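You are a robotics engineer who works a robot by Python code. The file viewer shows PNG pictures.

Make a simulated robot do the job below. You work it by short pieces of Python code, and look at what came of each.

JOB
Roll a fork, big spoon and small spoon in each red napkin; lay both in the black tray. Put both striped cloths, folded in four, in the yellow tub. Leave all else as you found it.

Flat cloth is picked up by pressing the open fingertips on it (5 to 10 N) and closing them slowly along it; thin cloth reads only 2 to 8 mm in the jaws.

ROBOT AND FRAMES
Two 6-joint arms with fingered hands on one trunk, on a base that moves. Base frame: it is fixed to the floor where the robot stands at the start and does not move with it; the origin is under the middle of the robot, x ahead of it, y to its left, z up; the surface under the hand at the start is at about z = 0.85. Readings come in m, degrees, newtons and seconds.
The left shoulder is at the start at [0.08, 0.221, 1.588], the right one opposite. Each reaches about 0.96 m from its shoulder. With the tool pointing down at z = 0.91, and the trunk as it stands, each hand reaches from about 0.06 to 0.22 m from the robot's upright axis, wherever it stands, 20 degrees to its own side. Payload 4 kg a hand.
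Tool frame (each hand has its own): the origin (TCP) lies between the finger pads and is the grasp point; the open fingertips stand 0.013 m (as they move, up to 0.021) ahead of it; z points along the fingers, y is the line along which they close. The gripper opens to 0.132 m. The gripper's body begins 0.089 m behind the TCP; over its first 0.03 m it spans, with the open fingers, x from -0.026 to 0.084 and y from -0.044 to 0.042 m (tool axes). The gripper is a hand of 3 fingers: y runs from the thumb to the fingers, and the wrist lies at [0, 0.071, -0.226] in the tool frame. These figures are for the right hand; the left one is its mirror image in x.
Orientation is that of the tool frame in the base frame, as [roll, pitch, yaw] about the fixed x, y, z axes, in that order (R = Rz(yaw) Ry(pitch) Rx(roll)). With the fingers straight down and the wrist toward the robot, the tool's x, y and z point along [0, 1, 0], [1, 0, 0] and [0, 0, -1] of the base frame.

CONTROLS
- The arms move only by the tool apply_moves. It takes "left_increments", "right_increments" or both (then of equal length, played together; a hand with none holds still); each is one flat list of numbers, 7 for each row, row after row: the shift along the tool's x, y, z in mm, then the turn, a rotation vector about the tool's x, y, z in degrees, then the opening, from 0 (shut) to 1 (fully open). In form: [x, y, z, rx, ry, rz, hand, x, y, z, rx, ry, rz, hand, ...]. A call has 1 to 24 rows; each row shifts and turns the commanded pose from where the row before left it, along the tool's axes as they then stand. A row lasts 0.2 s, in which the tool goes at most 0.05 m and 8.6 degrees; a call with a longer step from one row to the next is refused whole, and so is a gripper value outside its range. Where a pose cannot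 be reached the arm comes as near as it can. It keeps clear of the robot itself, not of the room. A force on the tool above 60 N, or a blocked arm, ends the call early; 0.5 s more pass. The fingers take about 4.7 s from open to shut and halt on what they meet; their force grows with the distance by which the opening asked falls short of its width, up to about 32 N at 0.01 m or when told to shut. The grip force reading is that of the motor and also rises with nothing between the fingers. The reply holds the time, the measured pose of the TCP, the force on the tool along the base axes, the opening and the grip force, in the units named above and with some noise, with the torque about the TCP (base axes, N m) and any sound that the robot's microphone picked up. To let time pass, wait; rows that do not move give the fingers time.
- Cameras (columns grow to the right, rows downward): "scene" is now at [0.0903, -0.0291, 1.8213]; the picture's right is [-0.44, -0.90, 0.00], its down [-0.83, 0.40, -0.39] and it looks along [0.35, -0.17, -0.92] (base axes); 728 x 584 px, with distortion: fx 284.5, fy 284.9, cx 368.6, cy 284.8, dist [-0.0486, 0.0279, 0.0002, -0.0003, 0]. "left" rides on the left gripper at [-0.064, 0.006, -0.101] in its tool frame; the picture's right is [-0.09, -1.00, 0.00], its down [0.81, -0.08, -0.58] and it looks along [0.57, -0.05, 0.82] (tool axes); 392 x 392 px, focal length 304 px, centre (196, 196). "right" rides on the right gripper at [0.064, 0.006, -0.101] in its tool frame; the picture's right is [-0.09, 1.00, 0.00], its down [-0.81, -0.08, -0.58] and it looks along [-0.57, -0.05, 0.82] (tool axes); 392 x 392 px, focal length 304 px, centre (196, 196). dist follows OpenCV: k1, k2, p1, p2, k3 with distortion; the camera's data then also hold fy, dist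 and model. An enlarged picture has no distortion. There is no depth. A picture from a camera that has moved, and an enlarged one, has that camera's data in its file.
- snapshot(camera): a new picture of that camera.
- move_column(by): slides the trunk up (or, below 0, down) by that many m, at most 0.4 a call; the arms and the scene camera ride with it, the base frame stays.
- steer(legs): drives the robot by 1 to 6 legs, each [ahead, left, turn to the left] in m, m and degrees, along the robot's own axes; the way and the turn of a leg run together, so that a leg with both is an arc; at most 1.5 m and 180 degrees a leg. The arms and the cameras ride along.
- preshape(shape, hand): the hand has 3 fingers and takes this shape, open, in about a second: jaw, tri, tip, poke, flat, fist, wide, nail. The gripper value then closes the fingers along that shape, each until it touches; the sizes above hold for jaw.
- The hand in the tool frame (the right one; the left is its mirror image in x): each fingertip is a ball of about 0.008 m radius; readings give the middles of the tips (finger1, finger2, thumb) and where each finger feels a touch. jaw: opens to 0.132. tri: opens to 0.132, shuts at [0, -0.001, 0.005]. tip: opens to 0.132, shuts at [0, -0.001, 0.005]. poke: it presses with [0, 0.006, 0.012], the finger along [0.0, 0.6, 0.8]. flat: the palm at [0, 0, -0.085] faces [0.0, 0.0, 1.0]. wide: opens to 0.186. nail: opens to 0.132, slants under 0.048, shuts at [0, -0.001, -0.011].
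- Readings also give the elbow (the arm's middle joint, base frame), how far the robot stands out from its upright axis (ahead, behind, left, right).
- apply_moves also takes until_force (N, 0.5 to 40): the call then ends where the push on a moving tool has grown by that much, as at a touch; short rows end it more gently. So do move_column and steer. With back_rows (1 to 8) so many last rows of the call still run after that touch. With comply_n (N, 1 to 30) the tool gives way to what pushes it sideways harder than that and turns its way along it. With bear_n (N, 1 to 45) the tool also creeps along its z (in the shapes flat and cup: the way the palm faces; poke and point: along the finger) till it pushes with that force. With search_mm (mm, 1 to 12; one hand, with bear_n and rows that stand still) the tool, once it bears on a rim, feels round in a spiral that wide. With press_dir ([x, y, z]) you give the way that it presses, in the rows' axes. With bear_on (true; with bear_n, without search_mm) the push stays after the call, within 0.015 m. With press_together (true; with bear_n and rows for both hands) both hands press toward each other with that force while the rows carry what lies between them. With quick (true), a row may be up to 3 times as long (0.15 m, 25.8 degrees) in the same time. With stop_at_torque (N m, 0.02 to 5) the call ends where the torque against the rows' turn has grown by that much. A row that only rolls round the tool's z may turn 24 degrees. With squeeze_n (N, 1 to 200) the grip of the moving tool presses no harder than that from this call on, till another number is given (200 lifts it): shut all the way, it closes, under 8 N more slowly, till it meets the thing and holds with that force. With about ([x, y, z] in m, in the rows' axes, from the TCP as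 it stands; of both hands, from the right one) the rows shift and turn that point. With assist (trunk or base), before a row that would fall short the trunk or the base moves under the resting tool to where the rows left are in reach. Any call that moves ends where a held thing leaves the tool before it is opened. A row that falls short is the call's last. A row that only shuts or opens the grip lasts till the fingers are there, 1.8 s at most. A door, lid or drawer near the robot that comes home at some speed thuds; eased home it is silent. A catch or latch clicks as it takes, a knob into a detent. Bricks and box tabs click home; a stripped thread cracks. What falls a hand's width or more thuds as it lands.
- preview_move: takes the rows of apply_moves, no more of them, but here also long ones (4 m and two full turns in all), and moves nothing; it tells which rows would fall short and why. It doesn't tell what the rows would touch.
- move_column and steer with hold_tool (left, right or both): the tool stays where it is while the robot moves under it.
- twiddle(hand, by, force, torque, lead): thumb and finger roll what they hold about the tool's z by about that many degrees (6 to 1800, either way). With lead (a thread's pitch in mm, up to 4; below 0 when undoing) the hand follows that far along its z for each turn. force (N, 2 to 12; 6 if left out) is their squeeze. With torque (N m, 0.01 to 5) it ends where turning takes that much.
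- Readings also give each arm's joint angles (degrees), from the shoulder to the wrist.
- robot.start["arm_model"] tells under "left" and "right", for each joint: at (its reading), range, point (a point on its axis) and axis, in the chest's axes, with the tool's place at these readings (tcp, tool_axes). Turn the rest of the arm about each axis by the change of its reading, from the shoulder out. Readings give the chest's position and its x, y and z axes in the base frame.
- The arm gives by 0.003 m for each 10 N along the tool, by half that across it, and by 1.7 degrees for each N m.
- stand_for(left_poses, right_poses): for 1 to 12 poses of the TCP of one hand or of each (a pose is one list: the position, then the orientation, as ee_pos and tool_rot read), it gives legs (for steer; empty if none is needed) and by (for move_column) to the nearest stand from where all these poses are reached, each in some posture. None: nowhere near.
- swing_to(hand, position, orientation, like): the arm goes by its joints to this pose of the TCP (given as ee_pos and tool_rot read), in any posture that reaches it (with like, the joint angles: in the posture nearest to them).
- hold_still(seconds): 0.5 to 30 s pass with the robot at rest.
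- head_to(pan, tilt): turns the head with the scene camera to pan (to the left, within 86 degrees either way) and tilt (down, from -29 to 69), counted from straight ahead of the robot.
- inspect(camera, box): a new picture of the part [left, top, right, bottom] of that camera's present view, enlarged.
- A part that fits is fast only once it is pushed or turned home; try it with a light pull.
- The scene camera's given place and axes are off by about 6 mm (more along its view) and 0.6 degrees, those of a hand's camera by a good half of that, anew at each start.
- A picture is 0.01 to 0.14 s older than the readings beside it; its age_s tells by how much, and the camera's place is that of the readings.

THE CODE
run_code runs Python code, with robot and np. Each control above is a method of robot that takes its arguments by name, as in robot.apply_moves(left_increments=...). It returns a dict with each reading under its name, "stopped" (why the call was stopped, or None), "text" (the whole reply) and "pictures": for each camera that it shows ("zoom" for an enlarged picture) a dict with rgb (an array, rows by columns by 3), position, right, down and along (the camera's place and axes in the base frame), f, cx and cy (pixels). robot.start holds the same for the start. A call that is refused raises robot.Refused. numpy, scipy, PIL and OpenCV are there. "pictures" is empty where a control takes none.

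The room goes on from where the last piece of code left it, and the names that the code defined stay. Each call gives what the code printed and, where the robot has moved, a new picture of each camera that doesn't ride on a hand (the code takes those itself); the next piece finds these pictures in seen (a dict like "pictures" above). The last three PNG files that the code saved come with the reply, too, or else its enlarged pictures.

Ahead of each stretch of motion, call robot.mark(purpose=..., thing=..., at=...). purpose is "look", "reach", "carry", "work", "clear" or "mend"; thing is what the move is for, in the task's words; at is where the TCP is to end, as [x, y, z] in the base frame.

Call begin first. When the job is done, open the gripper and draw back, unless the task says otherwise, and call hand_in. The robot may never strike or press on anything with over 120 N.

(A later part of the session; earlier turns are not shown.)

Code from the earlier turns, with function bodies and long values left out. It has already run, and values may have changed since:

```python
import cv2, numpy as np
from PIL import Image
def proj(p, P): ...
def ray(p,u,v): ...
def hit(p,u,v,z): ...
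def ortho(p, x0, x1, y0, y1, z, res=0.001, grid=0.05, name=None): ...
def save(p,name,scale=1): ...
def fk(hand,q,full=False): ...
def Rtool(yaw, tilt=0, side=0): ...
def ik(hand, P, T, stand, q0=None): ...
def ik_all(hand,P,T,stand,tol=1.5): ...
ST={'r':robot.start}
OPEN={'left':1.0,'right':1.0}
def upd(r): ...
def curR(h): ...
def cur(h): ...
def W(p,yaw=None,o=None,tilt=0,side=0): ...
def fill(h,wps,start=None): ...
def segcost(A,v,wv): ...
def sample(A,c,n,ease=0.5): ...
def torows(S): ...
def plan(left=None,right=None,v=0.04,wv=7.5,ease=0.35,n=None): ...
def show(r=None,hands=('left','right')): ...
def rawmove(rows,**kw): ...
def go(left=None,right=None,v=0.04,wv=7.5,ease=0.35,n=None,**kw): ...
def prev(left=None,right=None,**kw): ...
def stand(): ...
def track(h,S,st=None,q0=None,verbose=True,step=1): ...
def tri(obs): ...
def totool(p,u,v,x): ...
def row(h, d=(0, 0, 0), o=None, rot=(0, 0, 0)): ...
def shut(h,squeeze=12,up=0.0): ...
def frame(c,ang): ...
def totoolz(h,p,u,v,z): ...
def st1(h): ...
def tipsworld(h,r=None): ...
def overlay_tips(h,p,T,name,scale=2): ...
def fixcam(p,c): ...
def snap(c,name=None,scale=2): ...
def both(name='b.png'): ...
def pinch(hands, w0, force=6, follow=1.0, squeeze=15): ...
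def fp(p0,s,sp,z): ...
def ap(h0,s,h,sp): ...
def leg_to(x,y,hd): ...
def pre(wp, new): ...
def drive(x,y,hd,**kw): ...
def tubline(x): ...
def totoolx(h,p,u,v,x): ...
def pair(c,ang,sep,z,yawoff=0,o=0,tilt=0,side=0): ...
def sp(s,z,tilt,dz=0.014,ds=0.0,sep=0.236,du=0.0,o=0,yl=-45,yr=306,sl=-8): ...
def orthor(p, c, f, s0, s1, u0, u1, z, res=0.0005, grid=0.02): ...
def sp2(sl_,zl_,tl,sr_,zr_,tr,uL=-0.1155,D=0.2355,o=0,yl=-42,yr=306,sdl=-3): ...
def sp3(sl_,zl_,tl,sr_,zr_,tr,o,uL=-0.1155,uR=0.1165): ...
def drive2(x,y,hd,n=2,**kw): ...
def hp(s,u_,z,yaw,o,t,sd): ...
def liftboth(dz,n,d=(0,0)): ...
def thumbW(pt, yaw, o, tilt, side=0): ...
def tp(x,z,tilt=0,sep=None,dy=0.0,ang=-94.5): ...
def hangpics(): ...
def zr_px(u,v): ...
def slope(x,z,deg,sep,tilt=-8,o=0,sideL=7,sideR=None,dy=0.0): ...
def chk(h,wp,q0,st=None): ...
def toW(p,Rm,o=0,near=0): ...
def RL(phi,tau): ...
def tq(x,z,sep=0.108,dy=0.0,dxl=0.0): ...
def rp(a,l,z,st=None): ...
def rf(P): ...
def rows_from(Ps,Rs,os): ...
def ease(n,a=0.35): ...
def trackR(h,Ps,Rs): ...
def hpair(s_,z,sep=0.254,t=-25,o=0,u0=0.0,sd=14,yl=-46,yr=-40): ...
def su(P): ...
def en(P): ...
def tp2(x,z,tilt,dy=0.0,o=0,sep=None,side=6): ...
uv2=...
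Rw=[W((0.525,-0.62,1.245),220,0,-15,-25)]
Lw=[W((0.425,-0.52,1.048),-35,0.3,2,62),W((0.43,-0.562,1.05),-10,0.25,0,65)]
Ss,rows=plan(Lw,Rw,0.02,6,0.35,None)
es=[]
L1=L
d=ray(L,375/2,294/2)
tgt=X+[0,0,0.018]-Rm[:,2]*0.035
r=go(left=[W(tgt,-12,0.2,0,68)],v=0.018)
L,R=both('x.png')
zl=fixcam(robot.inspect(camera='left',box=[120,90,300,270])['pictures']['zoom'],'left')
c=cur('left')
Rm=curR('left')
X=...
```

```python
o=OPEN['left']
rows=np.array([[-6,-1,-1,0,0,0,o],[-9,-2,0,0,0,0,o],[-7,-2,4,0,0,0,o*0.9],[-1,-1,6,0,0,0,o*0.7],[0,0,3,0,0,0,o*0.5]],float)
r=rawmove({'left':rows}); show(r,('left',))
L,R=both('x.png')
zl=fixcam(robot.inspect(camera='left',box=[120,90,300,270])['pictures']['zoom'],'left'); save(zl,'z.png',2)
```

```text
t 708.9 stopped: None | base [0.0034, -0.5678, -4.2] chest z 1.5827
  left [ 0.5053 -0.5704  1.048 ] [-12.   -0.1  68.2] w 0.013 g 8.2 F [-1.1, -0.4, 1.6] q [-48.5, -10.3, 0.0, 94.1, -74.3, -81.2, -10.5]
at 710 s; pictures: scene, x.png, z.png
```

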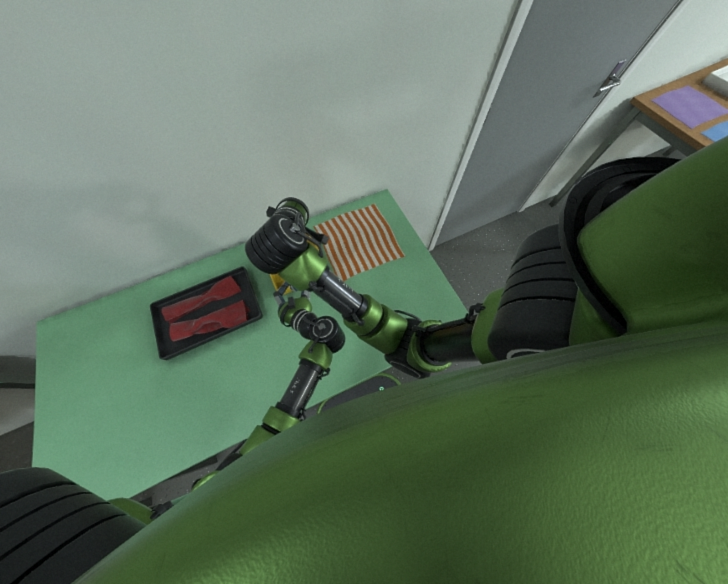

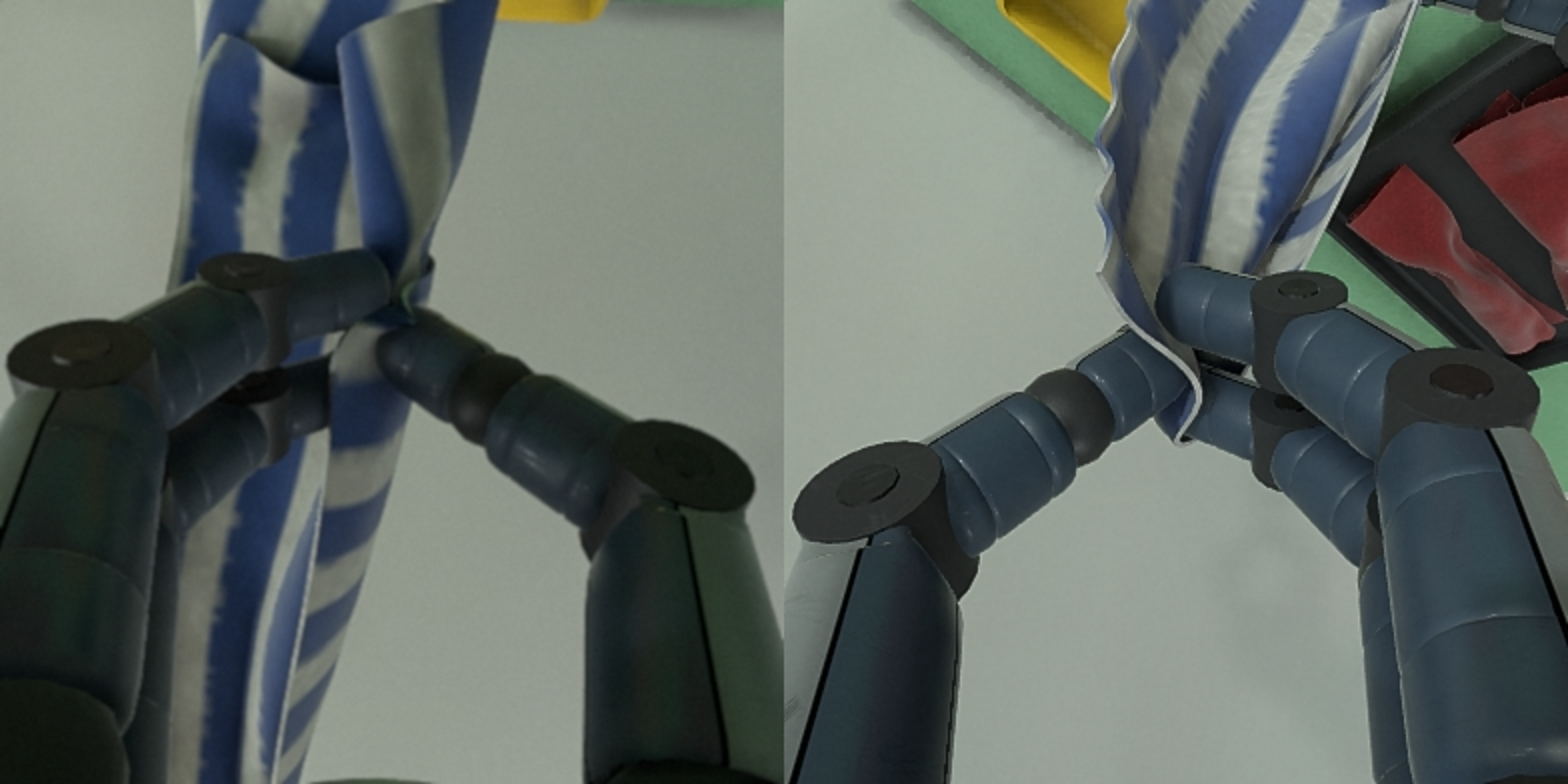

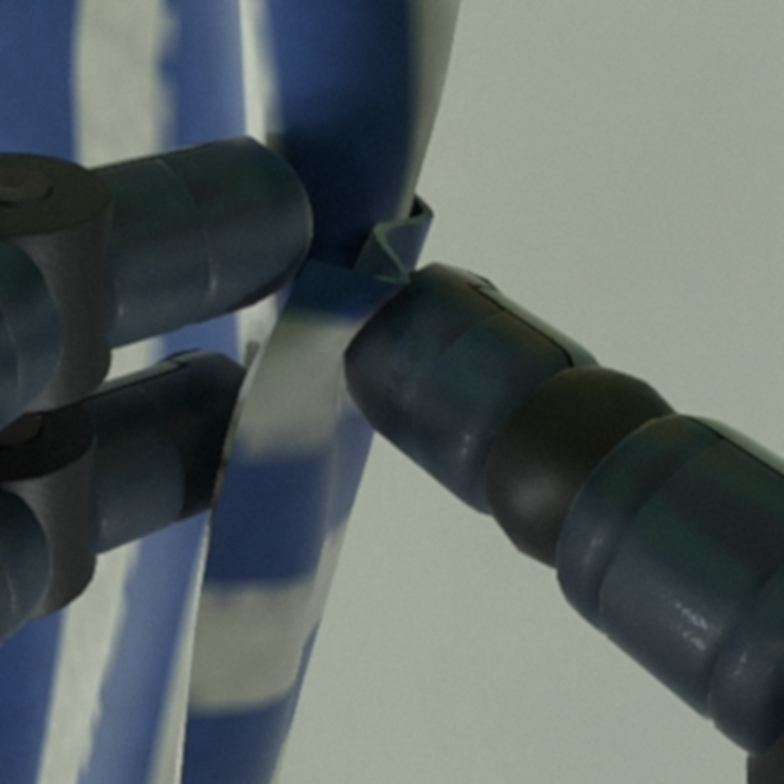

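```python
rows=np.array([[5,-1,1,0,0,0,0.06],[0,0,0,0,0,0,0],[0,0,0,0,0,0,0]],float)
r=rawmove({'left':rows},squeeze_n=15); st1('left')
Lw=[W((0.485,-0.525,1.075),-35,0,-3,58),W((0.49,-0.485,1.12),-60,0,-12,42)]
Rw=[W((0.52,-0.635,1.235),232,0,-18,-23),W((0.51,-0.66,1.215),245,0,-22,-20)]
Ss,rows=plan(Lw,Rw,0.02,7,0.35,None)
print(np.round(np.linalg.norm(Ss['left'][:,:3]-Ss['right'][:,:3],axis=1),3))
es=[]
for h in Ss:
    e,Q=track(h,Ss[h],verbose=False); es.append(e); print(h,e,len(Q),np.round(Q[-1]))
if max(es)<3:
    robot.mark(purpose='mend',thing='blue striped cloth: spread between the hands',at=[0.49,-0.485,1.12])
    r=rawmove(rows); show(r)
    L,R=both('x.png')
    s=fixcam(robot.inspect(camera='scene',box=[int(uv2[0]-90),int(uv2[1]-52),int(uv2[0]+50),int(uv2[1]+60)])['pictures']['zoom'],'scene')
    save(s,'s.png',1)
```

```text
[0.5083, -0.5707, 1.0523] w 0.0 g 15.3 F [-1.1, -0.4, 1.1] touch None tips [[-0.0121, 0.005, 0.0065], [0.013, 0.0059, 0.0064], [-0.0003, -0.005, 0.0049]]
[0.199 0.199 0.199 0.198 0.197 0.197 0.197 0.197 0.198 0.2  ]
left 8.812267289733485e-12 10 [  -9.  -23.    0.  127.  -12.  -40. -121.]
right 1.0761910419887086e-11 10 [ -29.   -4.    0.  132.  -31.  -70. -132.]
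t 714.8 stopped: None | base [0.0034, -0.5678, -4.2] chest z 1.5827
  left [ 0.4901 -0.4847  1.1198] [-60.2 -12.   41.8] w 0.0 g 15.2 F [-0.2, 0.0, 0.1] q [-9.2, -22.7, 0.0, 127.0, -12.4, -40.3, -120.7]
  right [ 0.5102 -0.6599  1.2152] [245.1 -22.2 -20.2] w 0.0031 g 15.5 F [-1.3, -1.0, 0.9] q [-28.2, -4.3, 0.0, 132.0, -30.9, -69.5, -132.6]
at 715 s; pictures: scene, x.png, s.png
```

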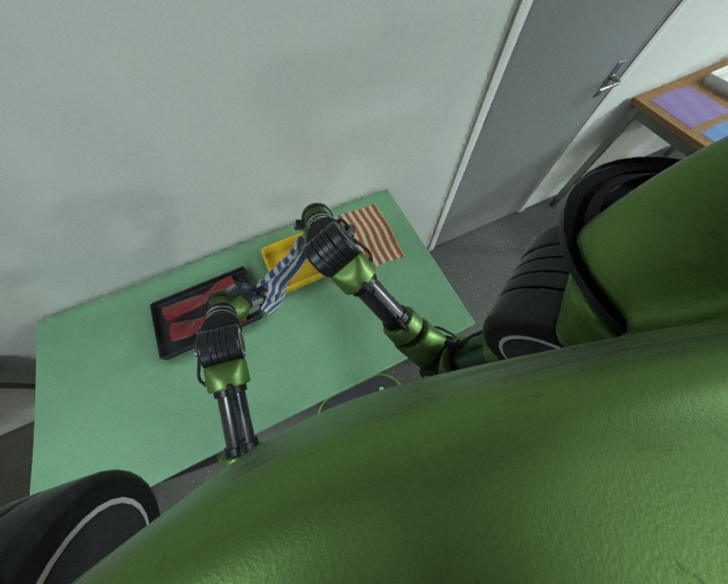

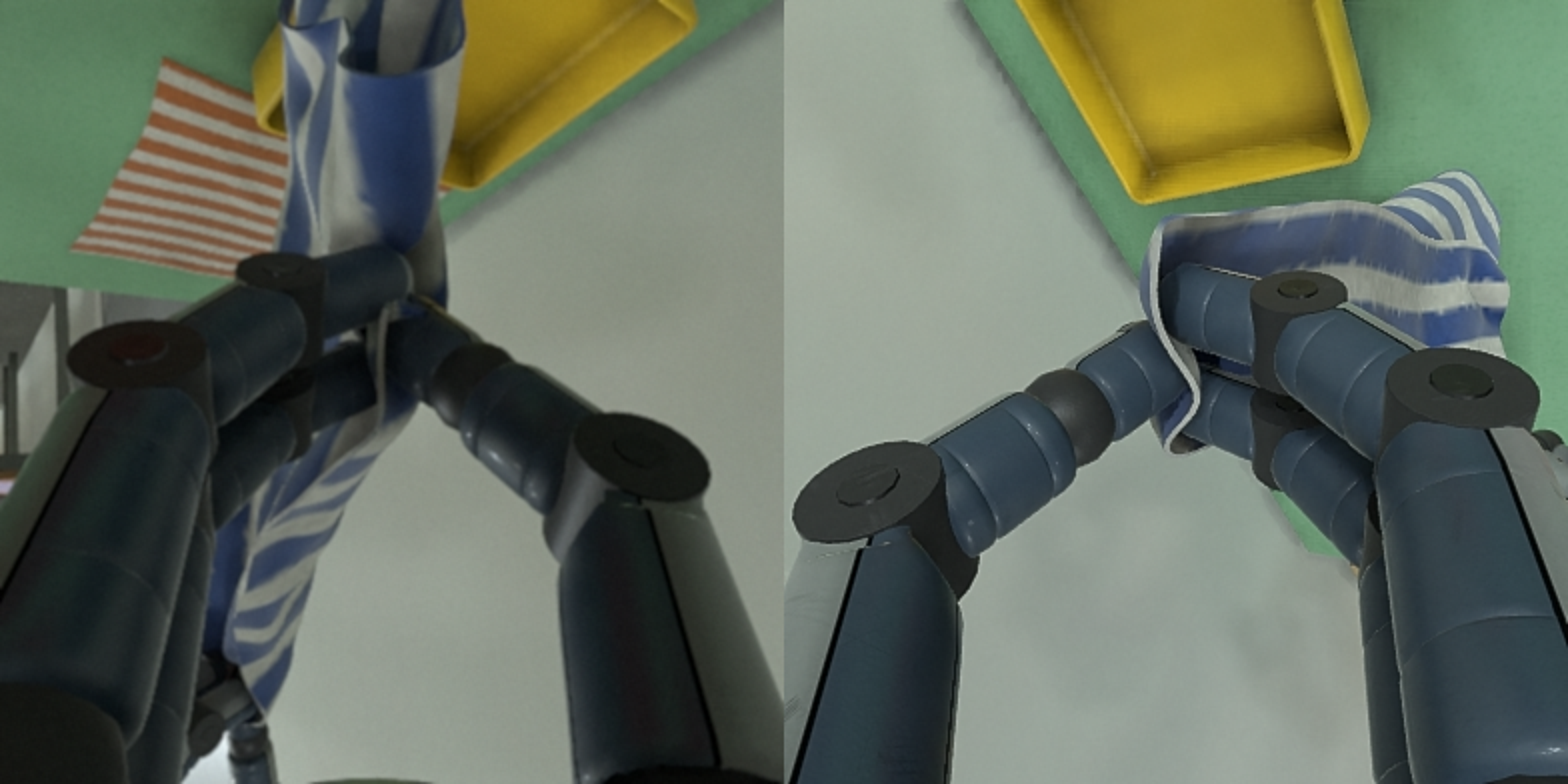

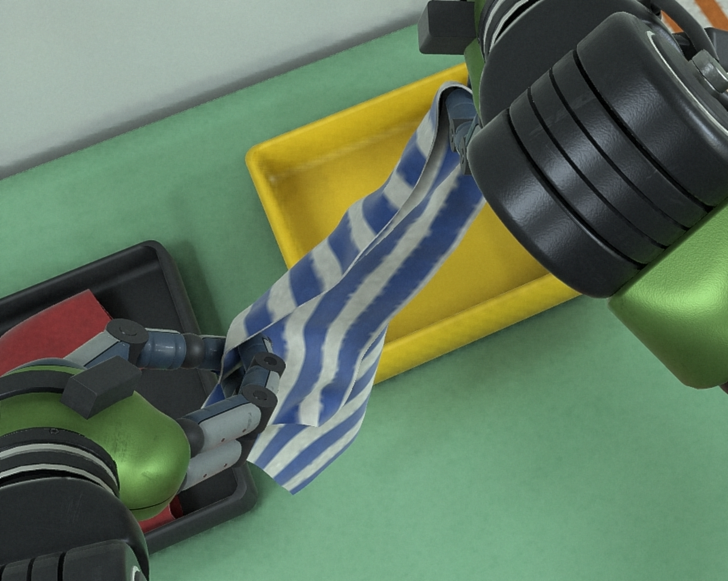

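```python
cl=cur('left'); cr=cur('right'); d=(cl[:3]-cr[:3]); d/=np.linalg.norm(d)
r=rawmove({'left':np.array([row('left',d*0.004,o=0)]*7)},squeeze_n=3); show(r); st1('left')
L,R=both('x.png')
s=fixcam(robot.inspect(camera='scene',box=[int(uv2[0]-90),int(uv2[1]-52),int(uv2[0]+50),int(uv2[1]+60)])['pictures']['zoom'],'scene')
save(s,'s.png',1)
```

```text
t 717.1 stopped: None | base [0.0034, -0.5678, -4.2] chest z 1.5827
  left [ 0.4884 -0.4615  1.1074] [-60.1 -12.   42.1] w 0.0 g 2.8 F [0.6, -4.7, 2.9] q [-3.4, -23.9, 0.0, 125.6, -4.3, -36.7, -129.1]
  right [ 0.5101 -0.6586  1.2135] [244.9 -22.  -20.2] w 0.0028 g 15.3 F [-1.7, 3.3, -1.3] q [-28.3, -4.3, 0.0, 131.7, -30.9, -69.5, -132.4]
[0.4884, -0.4615, 1.1074] w 0.0 g 2.8 F [0.6, -4.7, 2.9] touch None tips [[-0.0118, 0.0053, 0.0069], [0.0116, 0.0073, 0.0077], [-0.0003, -0.005, 0.0049]]
at 717 s; pictures: scene, x.png, s.png
```

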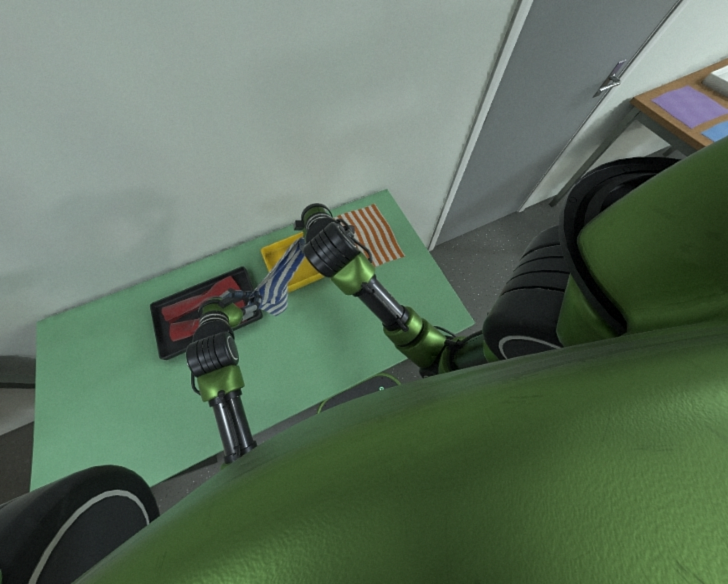

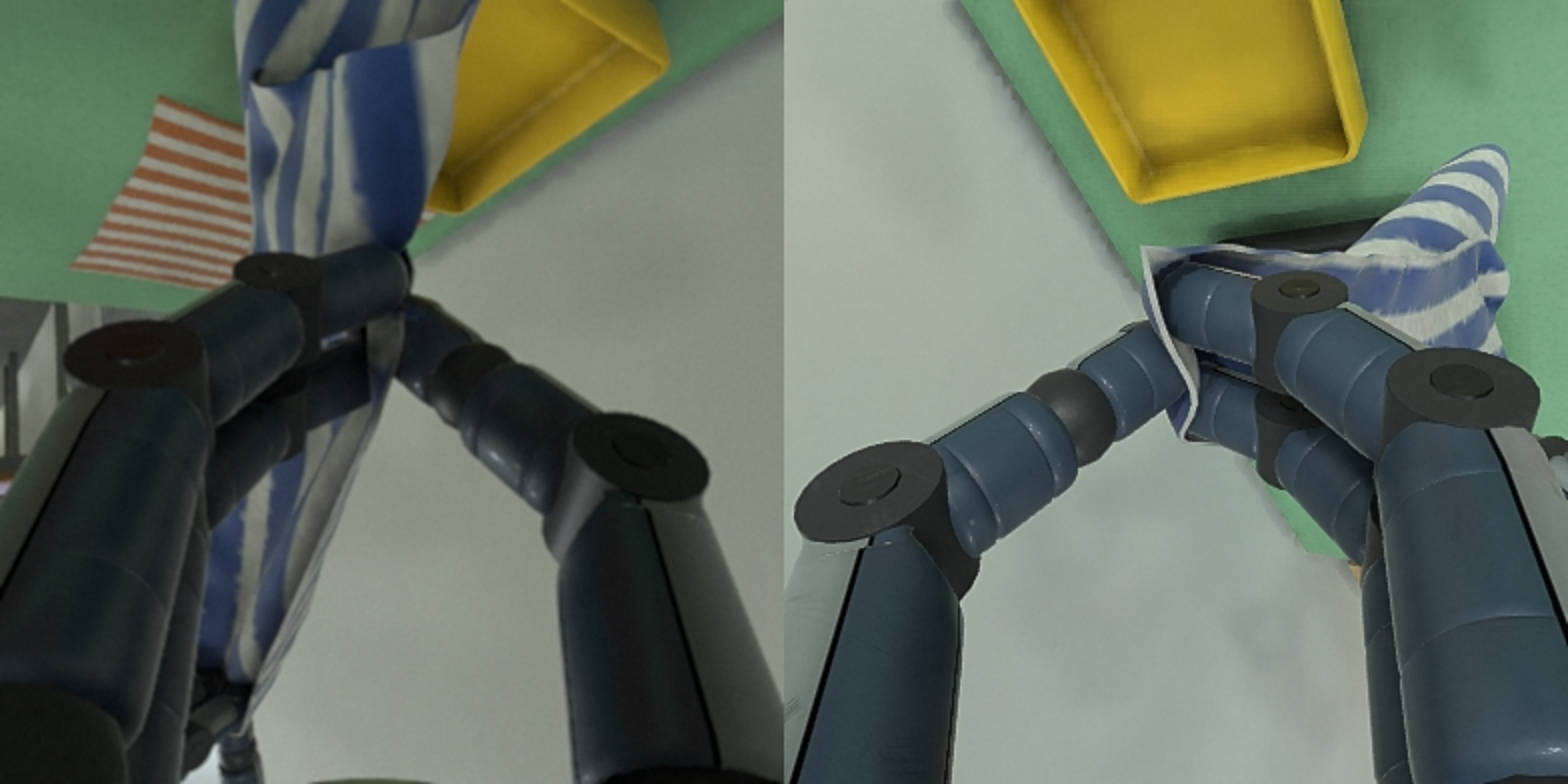

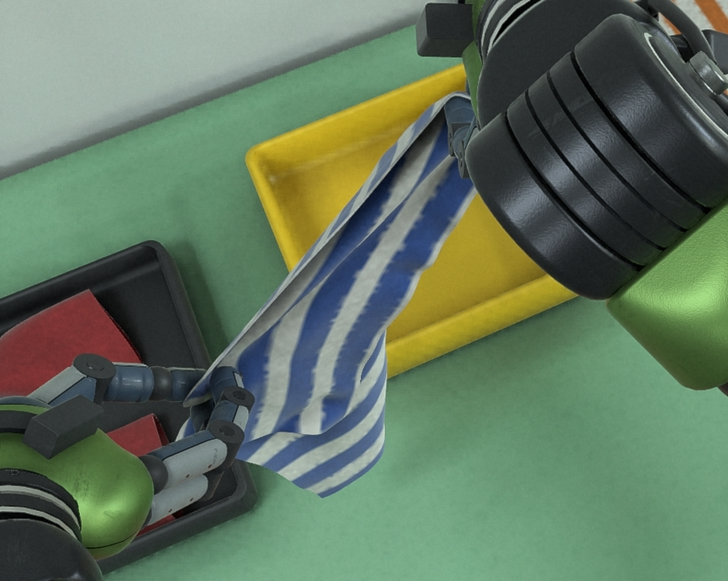

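```python
Lw=[W((0.485,-0.50,1.08),-45,0,-5,52),W((0.49,-0.545,1.05),-25,0,0,64)]
Rw=[W((0.517,-0.64,1.23),235,0,-19,-22),W((0.525,-0.625,1.24),225,0,-16,-24)]
Ss,rows=plan(Lw,Rw,0.02,7,0.35,None)
print(np.round(np.linalg.norm(Ss['left'][:,:3]-Ss['right'][:,:3],axis=1),3))
r=rawmove(rows,squeeze_n=15); 
r=rawmove({'left':np.array([row('left',o=0.10),row('left',o=0.10)])}); show(r); st1('left')
L,R=both('x.png')
zl=fixcam(robot.inspect(camera='left',box=[120,90,300,270])['pictures']['zoom'],'left'); save(zl,'z.png',2)
```

```text
[0.225 0.219 0.213 0.208 0.206 0.207 0.208 0.209]
t 720.5 stopped: None | base [0.0034, -0.5678, -4.2] chest z 1.5827
  left [ 0.489  -0.543   1.0494] [-25.    0.2  63.9] w 0.0136 g 0.0 F [-0.3, -0.3, 1.2] q [-39.7, -20.2, 0.0, 105.0, -70.3, -61.7, -22.1]
  right [ 0.5248 -0.6261  1.2417] [224.8 -16.3 -24. ] w 0.0028 g 14.8 F [-1.1, -1.3, 0.6] q [-36.4, 6.8, 0.0, 126.2, -46.6, -89.0, -115.8]
[0.489, -0.543, 1.0494] w 0.0136 g 0.0 F [-0.3, -0.3, 1.2] touch None tips [[-0.012, 0.0149, 0.0053], [0.0122, 0.0154, 0.0053], [0.0, -0.0155, 0.0047]]
at 722 s; pictures: scene, x.png, z.png
```

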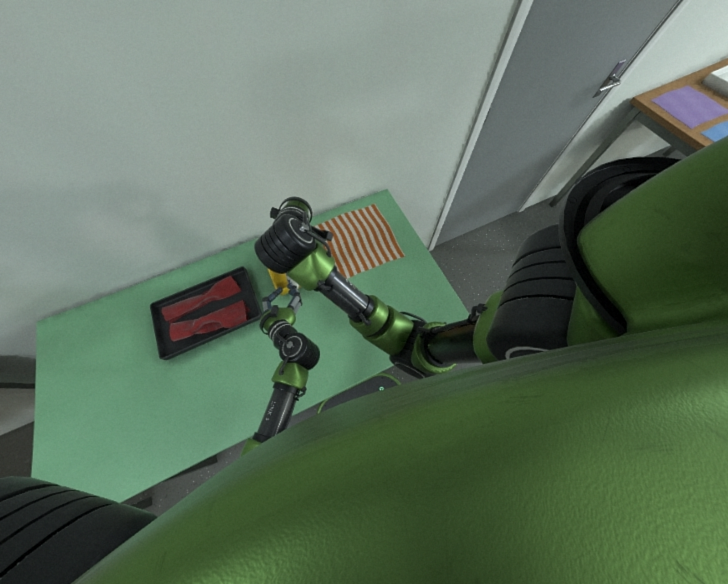

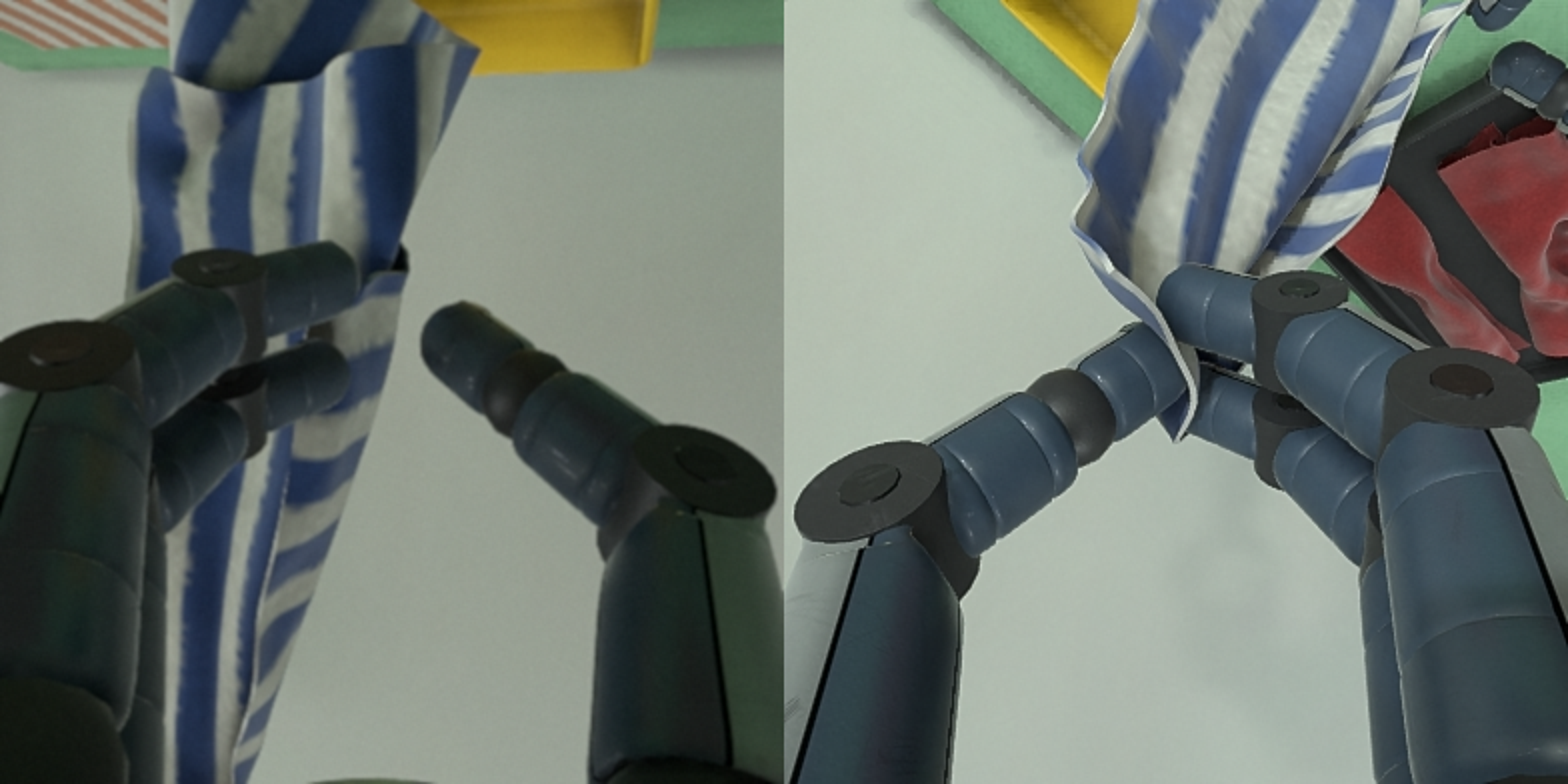

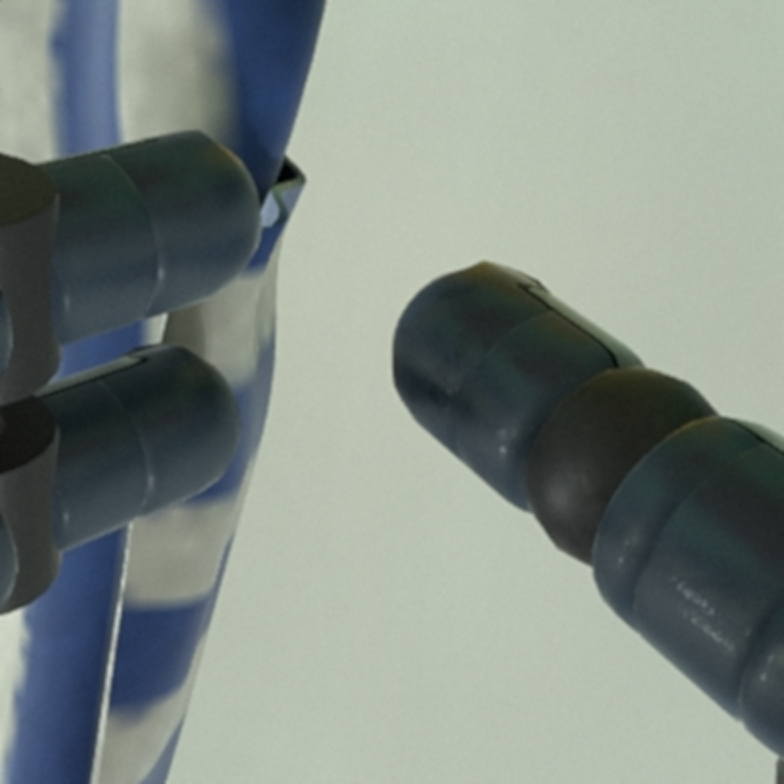

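```python
robot.hold_still(seconds=1.0)
L1,R=both('x1.png')
r=go(left=[W((0.478,-0.553,1.056),-16,0.16,0,67),W((0.484,-0.571,1.056),-8,0.17,0,68)],v=0.008); show(r,('left',))
robot.hold_still(seconds=0.6)
L,R=both('x.png')
zl=fixcam(robot.inspect(camera='left',box=[120,90,300,270])['pictures']['zoom'],'left'); save(zl,'z.png',2)
```

```text
t 727.3 stopped: None | base [0.0034, -0.5678, -4.2] chest z 1.5827
  left [ 0.484  -0.5717  1.056 ] [-7.8 -0.3 68. ] w 0.0217 g 0.0 F [-1.2, -0.5, 0.8] q [-53.3, -10.0, 0.0, 95.2, -73.5, -90.3, -9.6]
at 728 s; pictures: scene, x1.png, x.png, z.png
```

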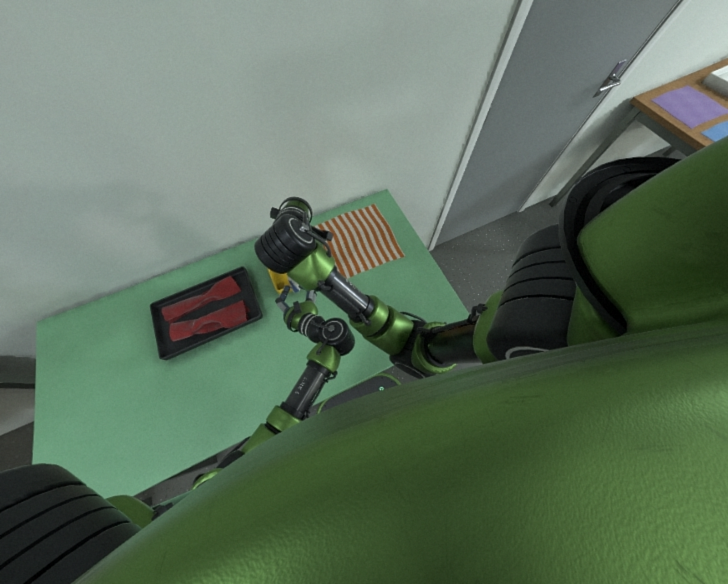

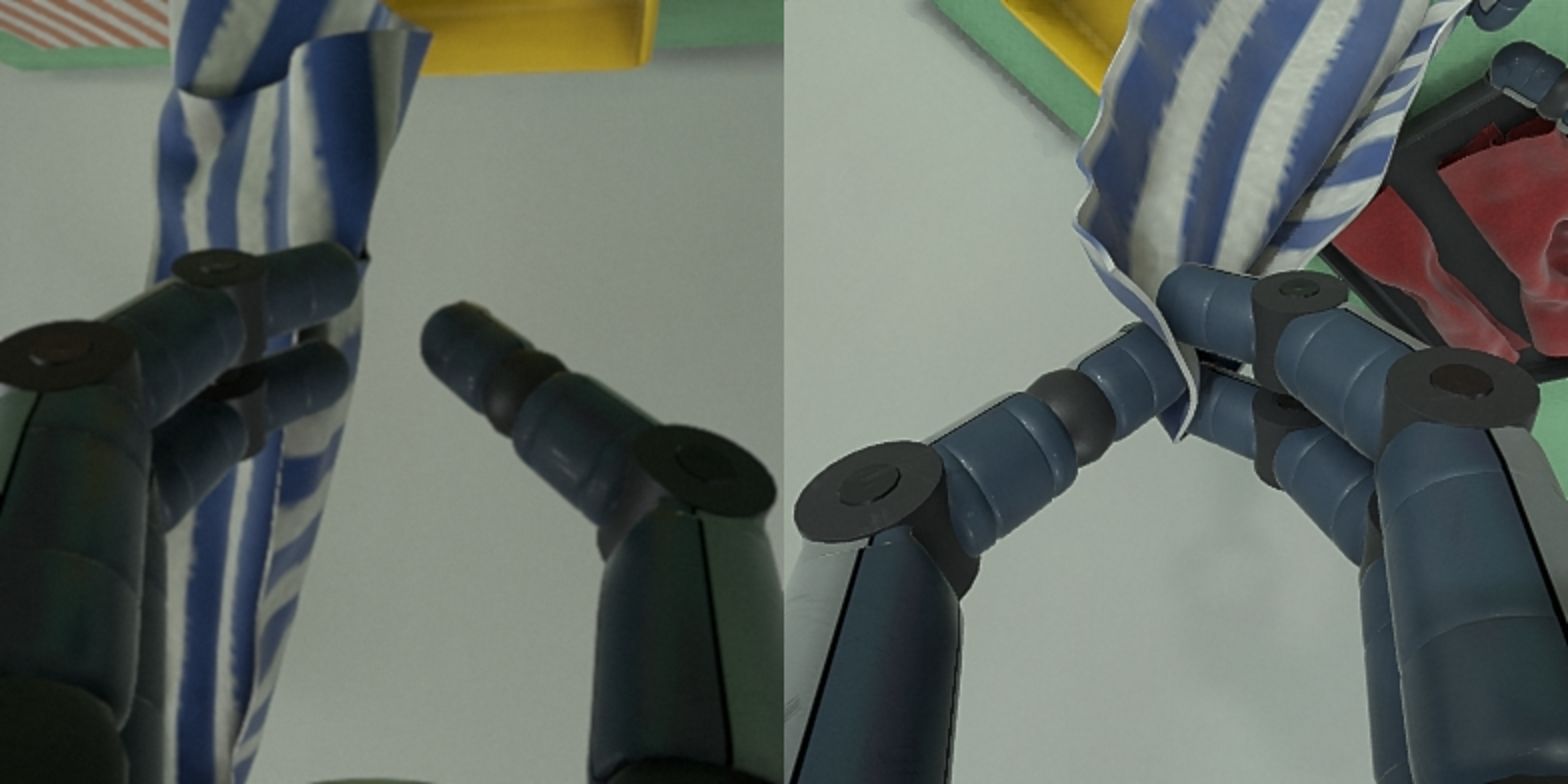

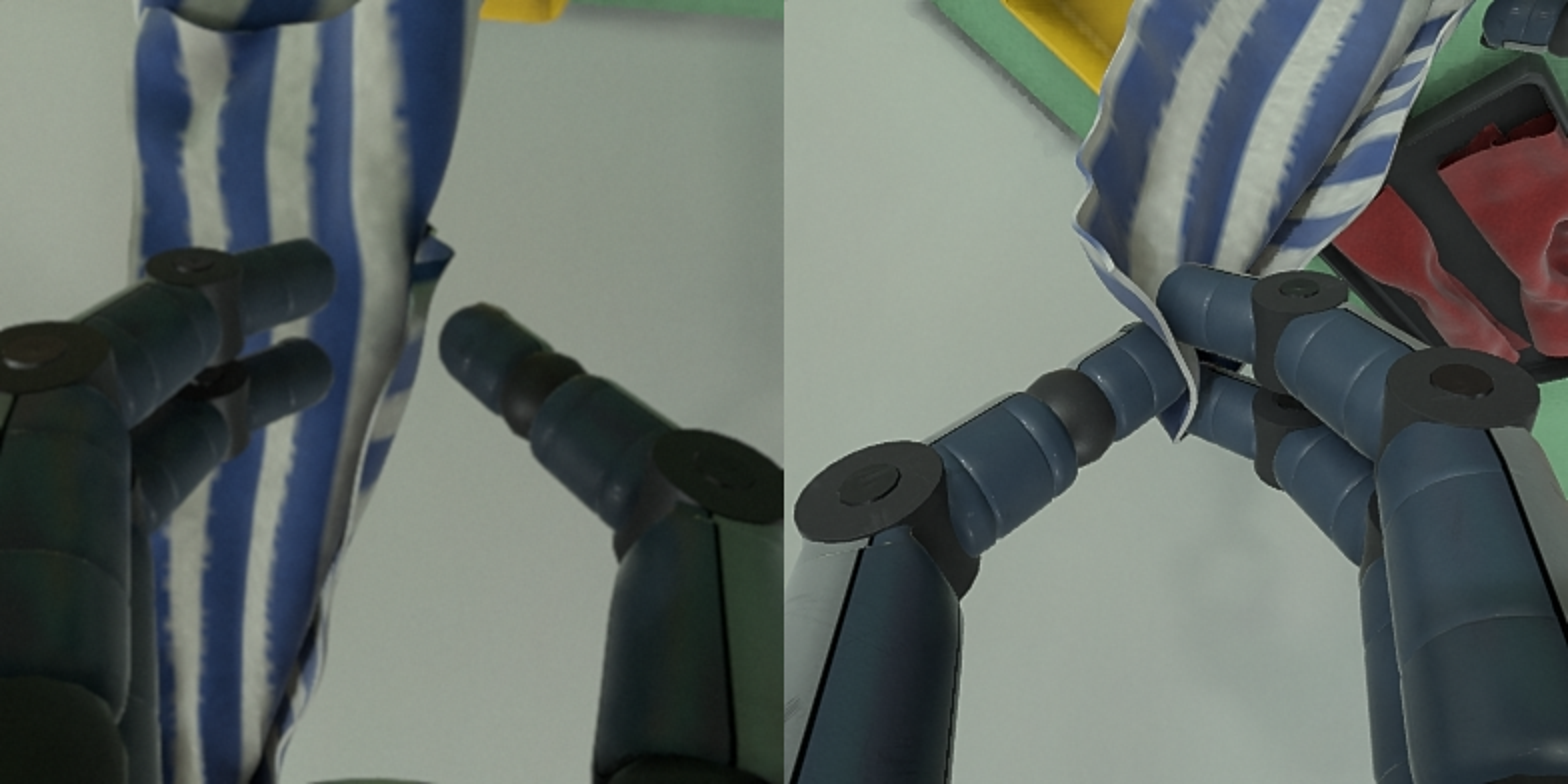

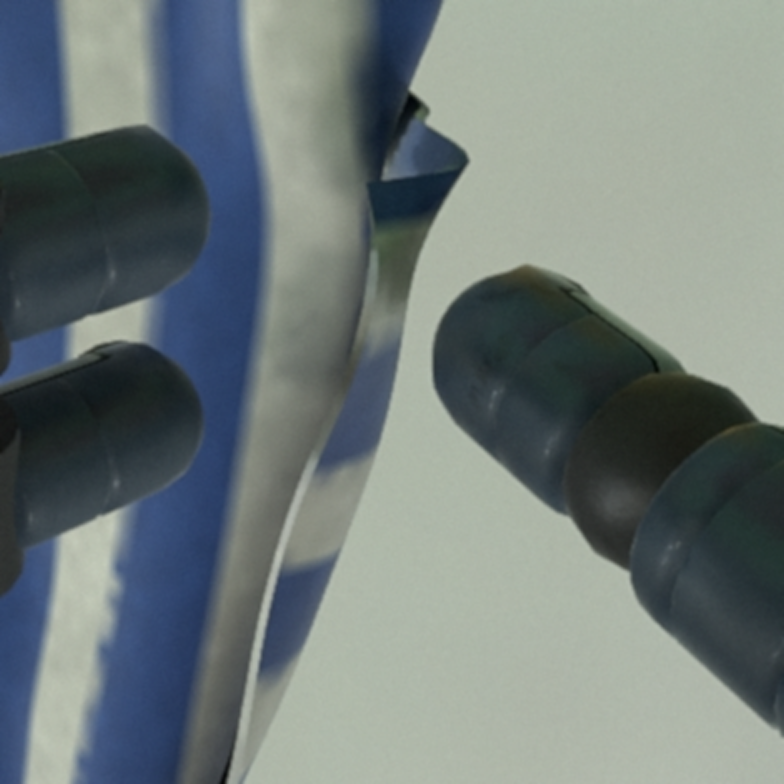

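```python
c=cur('left'); Rm=curR('left')
def tl(p,u,v,dist):
    d=ray(p,u,v); return Rm.T@(p['position']+d/np.linalg.norm(d)*dist-c[:3])
Xc=tl(zl,368/2,183/2,0.160); Xe=tl(zl,355/2,370/2,0.158); print(np.round(Xc,4),np.round(Xe,4))
dx=Xc[0]+0.014; dy=(Xc[1]+Xe[1])/2-0.002; dz=Xc[2]+0.004
print(dx,dy,dz)
rows=np.array([[dx*500,dy*500,dz*250,0,0,0,0.13],[dx*500,dy*500,dz*250,0,0,0,0.10],[0,0,dz*200,0,0,0,0.10],[0,0,dz*150,0,0,0,0.10],[0,0,dz*150,0,0,0,0.10]],float)
r=rawmove({'left':rows}); show(r,('left',))
robot.hold_still(seconds=0.5)
L,R=both('x.png')
zl=fixcam(robot.inspect(camera='left',box=[120,90,300,270])['pictures']['zoom'],'left'); save(zl,'z.png',2)
```

```text
[ 0.0006 -0.0057  0.0436] [ 0.0193 -0.0059  0.0318]
0.014620964849710703 -0.007766902771787005 0.04759200585249883
t 729.6 stopped: None | base [0.0034, -0.5678, -4.2] chest z 1.5827
  left [ 0.5342 -0.5708  1.0519] [-7.8 -0.2 68. ] w 0.0102 g 3.5 F [-1.2, -0.3, 0.7] q [-46.0, -5.5, 0.0, 90.3, -74.0, -83.2, -11.1]
at 731 s; pictures: scene, x.png, z.png
```

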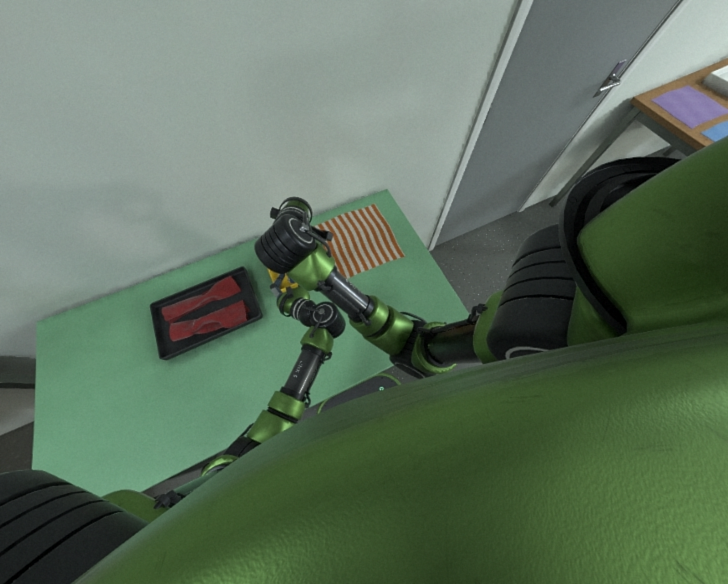

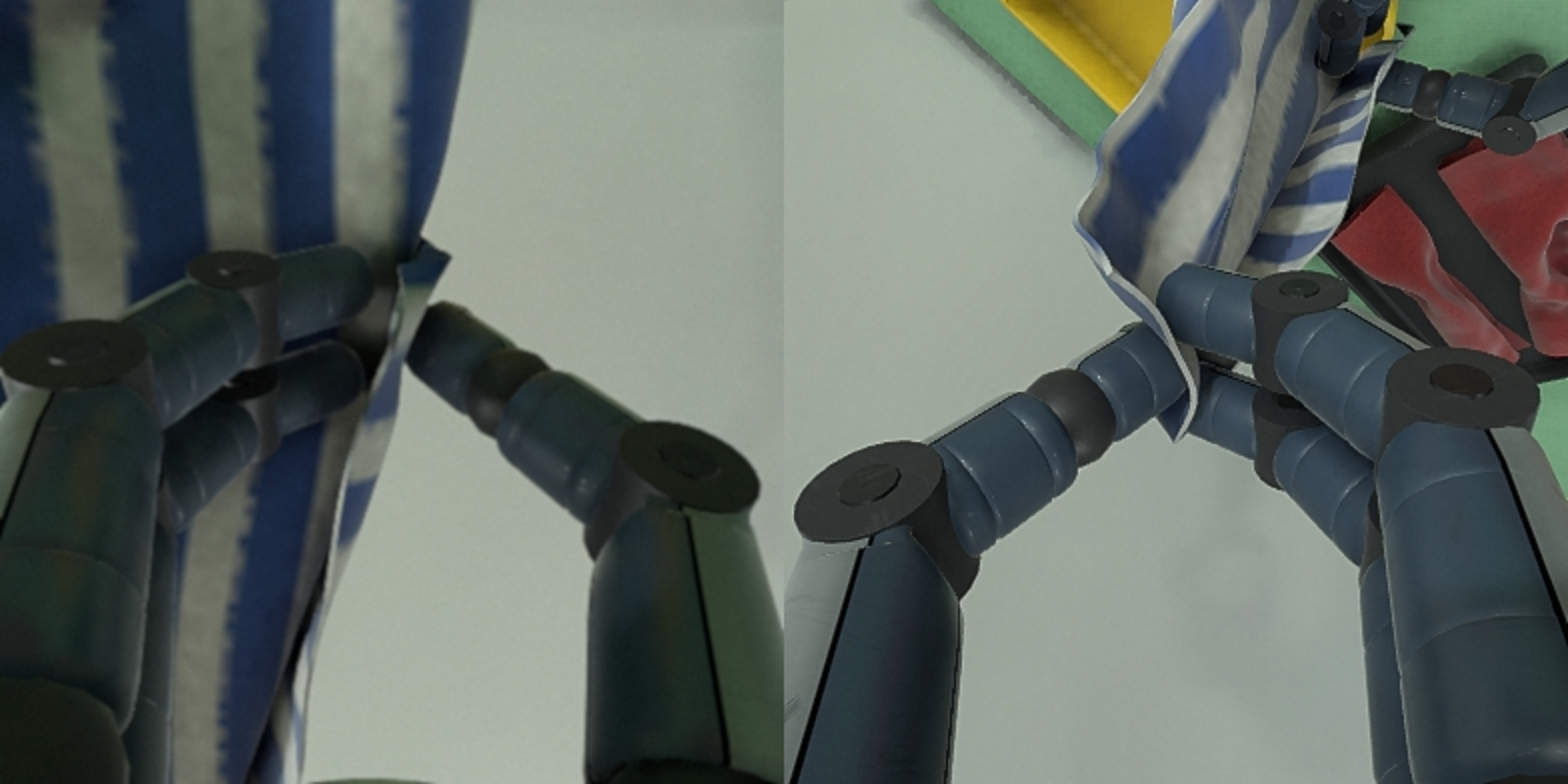

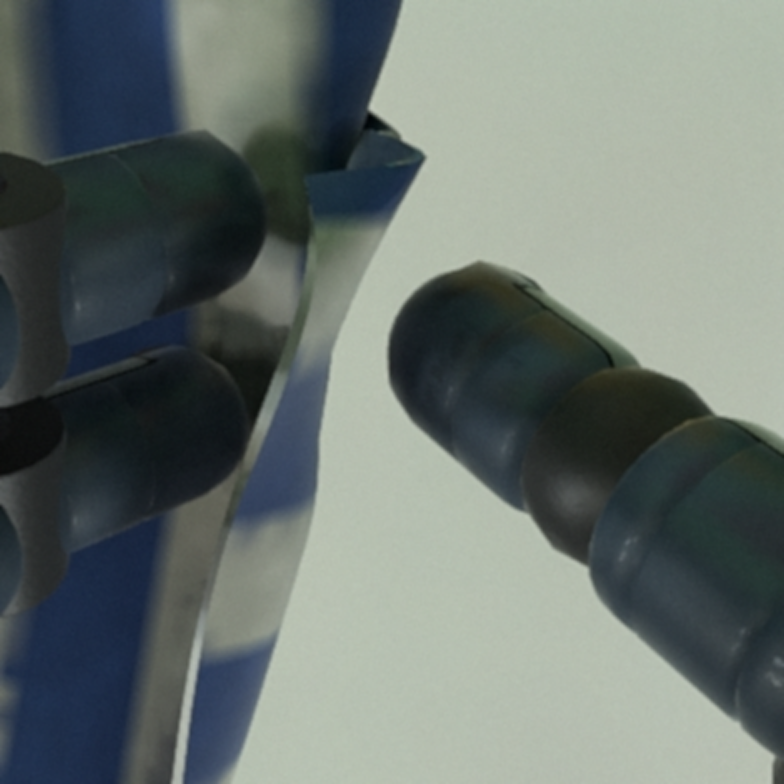

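```python
rows=np.array([[1,0,4,0,0,0,0.10],[1,0,5,0,0,0,0.10],[1,0,5,0,0,0,0.10]],float)
r=rawmove({'left':rows}); show(r,('left',))
robot.hold_still(seconds=0.5)
L,R=both('x.png')
zl=fixcam(robot.inspect(camera='left',box=[120,90,300,270])['pictures']['zoom'],'left')
zr=fixcam(robot.inspect(camera='right',box=[220,0,340,120])['pictures']['zoom'],'right')
Image.fromarray(np.hstack([zl['rgb'],zr['rgb']])).resize((1568,784),Image.BICUBIC).save('z.png')
```

```text
STOP: stopped in row 2 (left hand): the held thing left the tool; the commanded pose is now the measured one
t 732.2 stopped: stopped in row 2 (left hand): the held thing left the tool; the commanded pose is now the measured one | base [0.0034, -0.5678, -4.2] chest z 1.5827
  left [ 0.5381 -0.5715  1.0514] [-7.8 -0.2 68. ] w 0.0127 g 0.1 F [-1.4, -0.4, 0.9] q [-45.6, -5.1, 0.0, 89.7, -74.1, -82.8, -11.2]
at 734 s; pictures: scene, x.png, z.png
```

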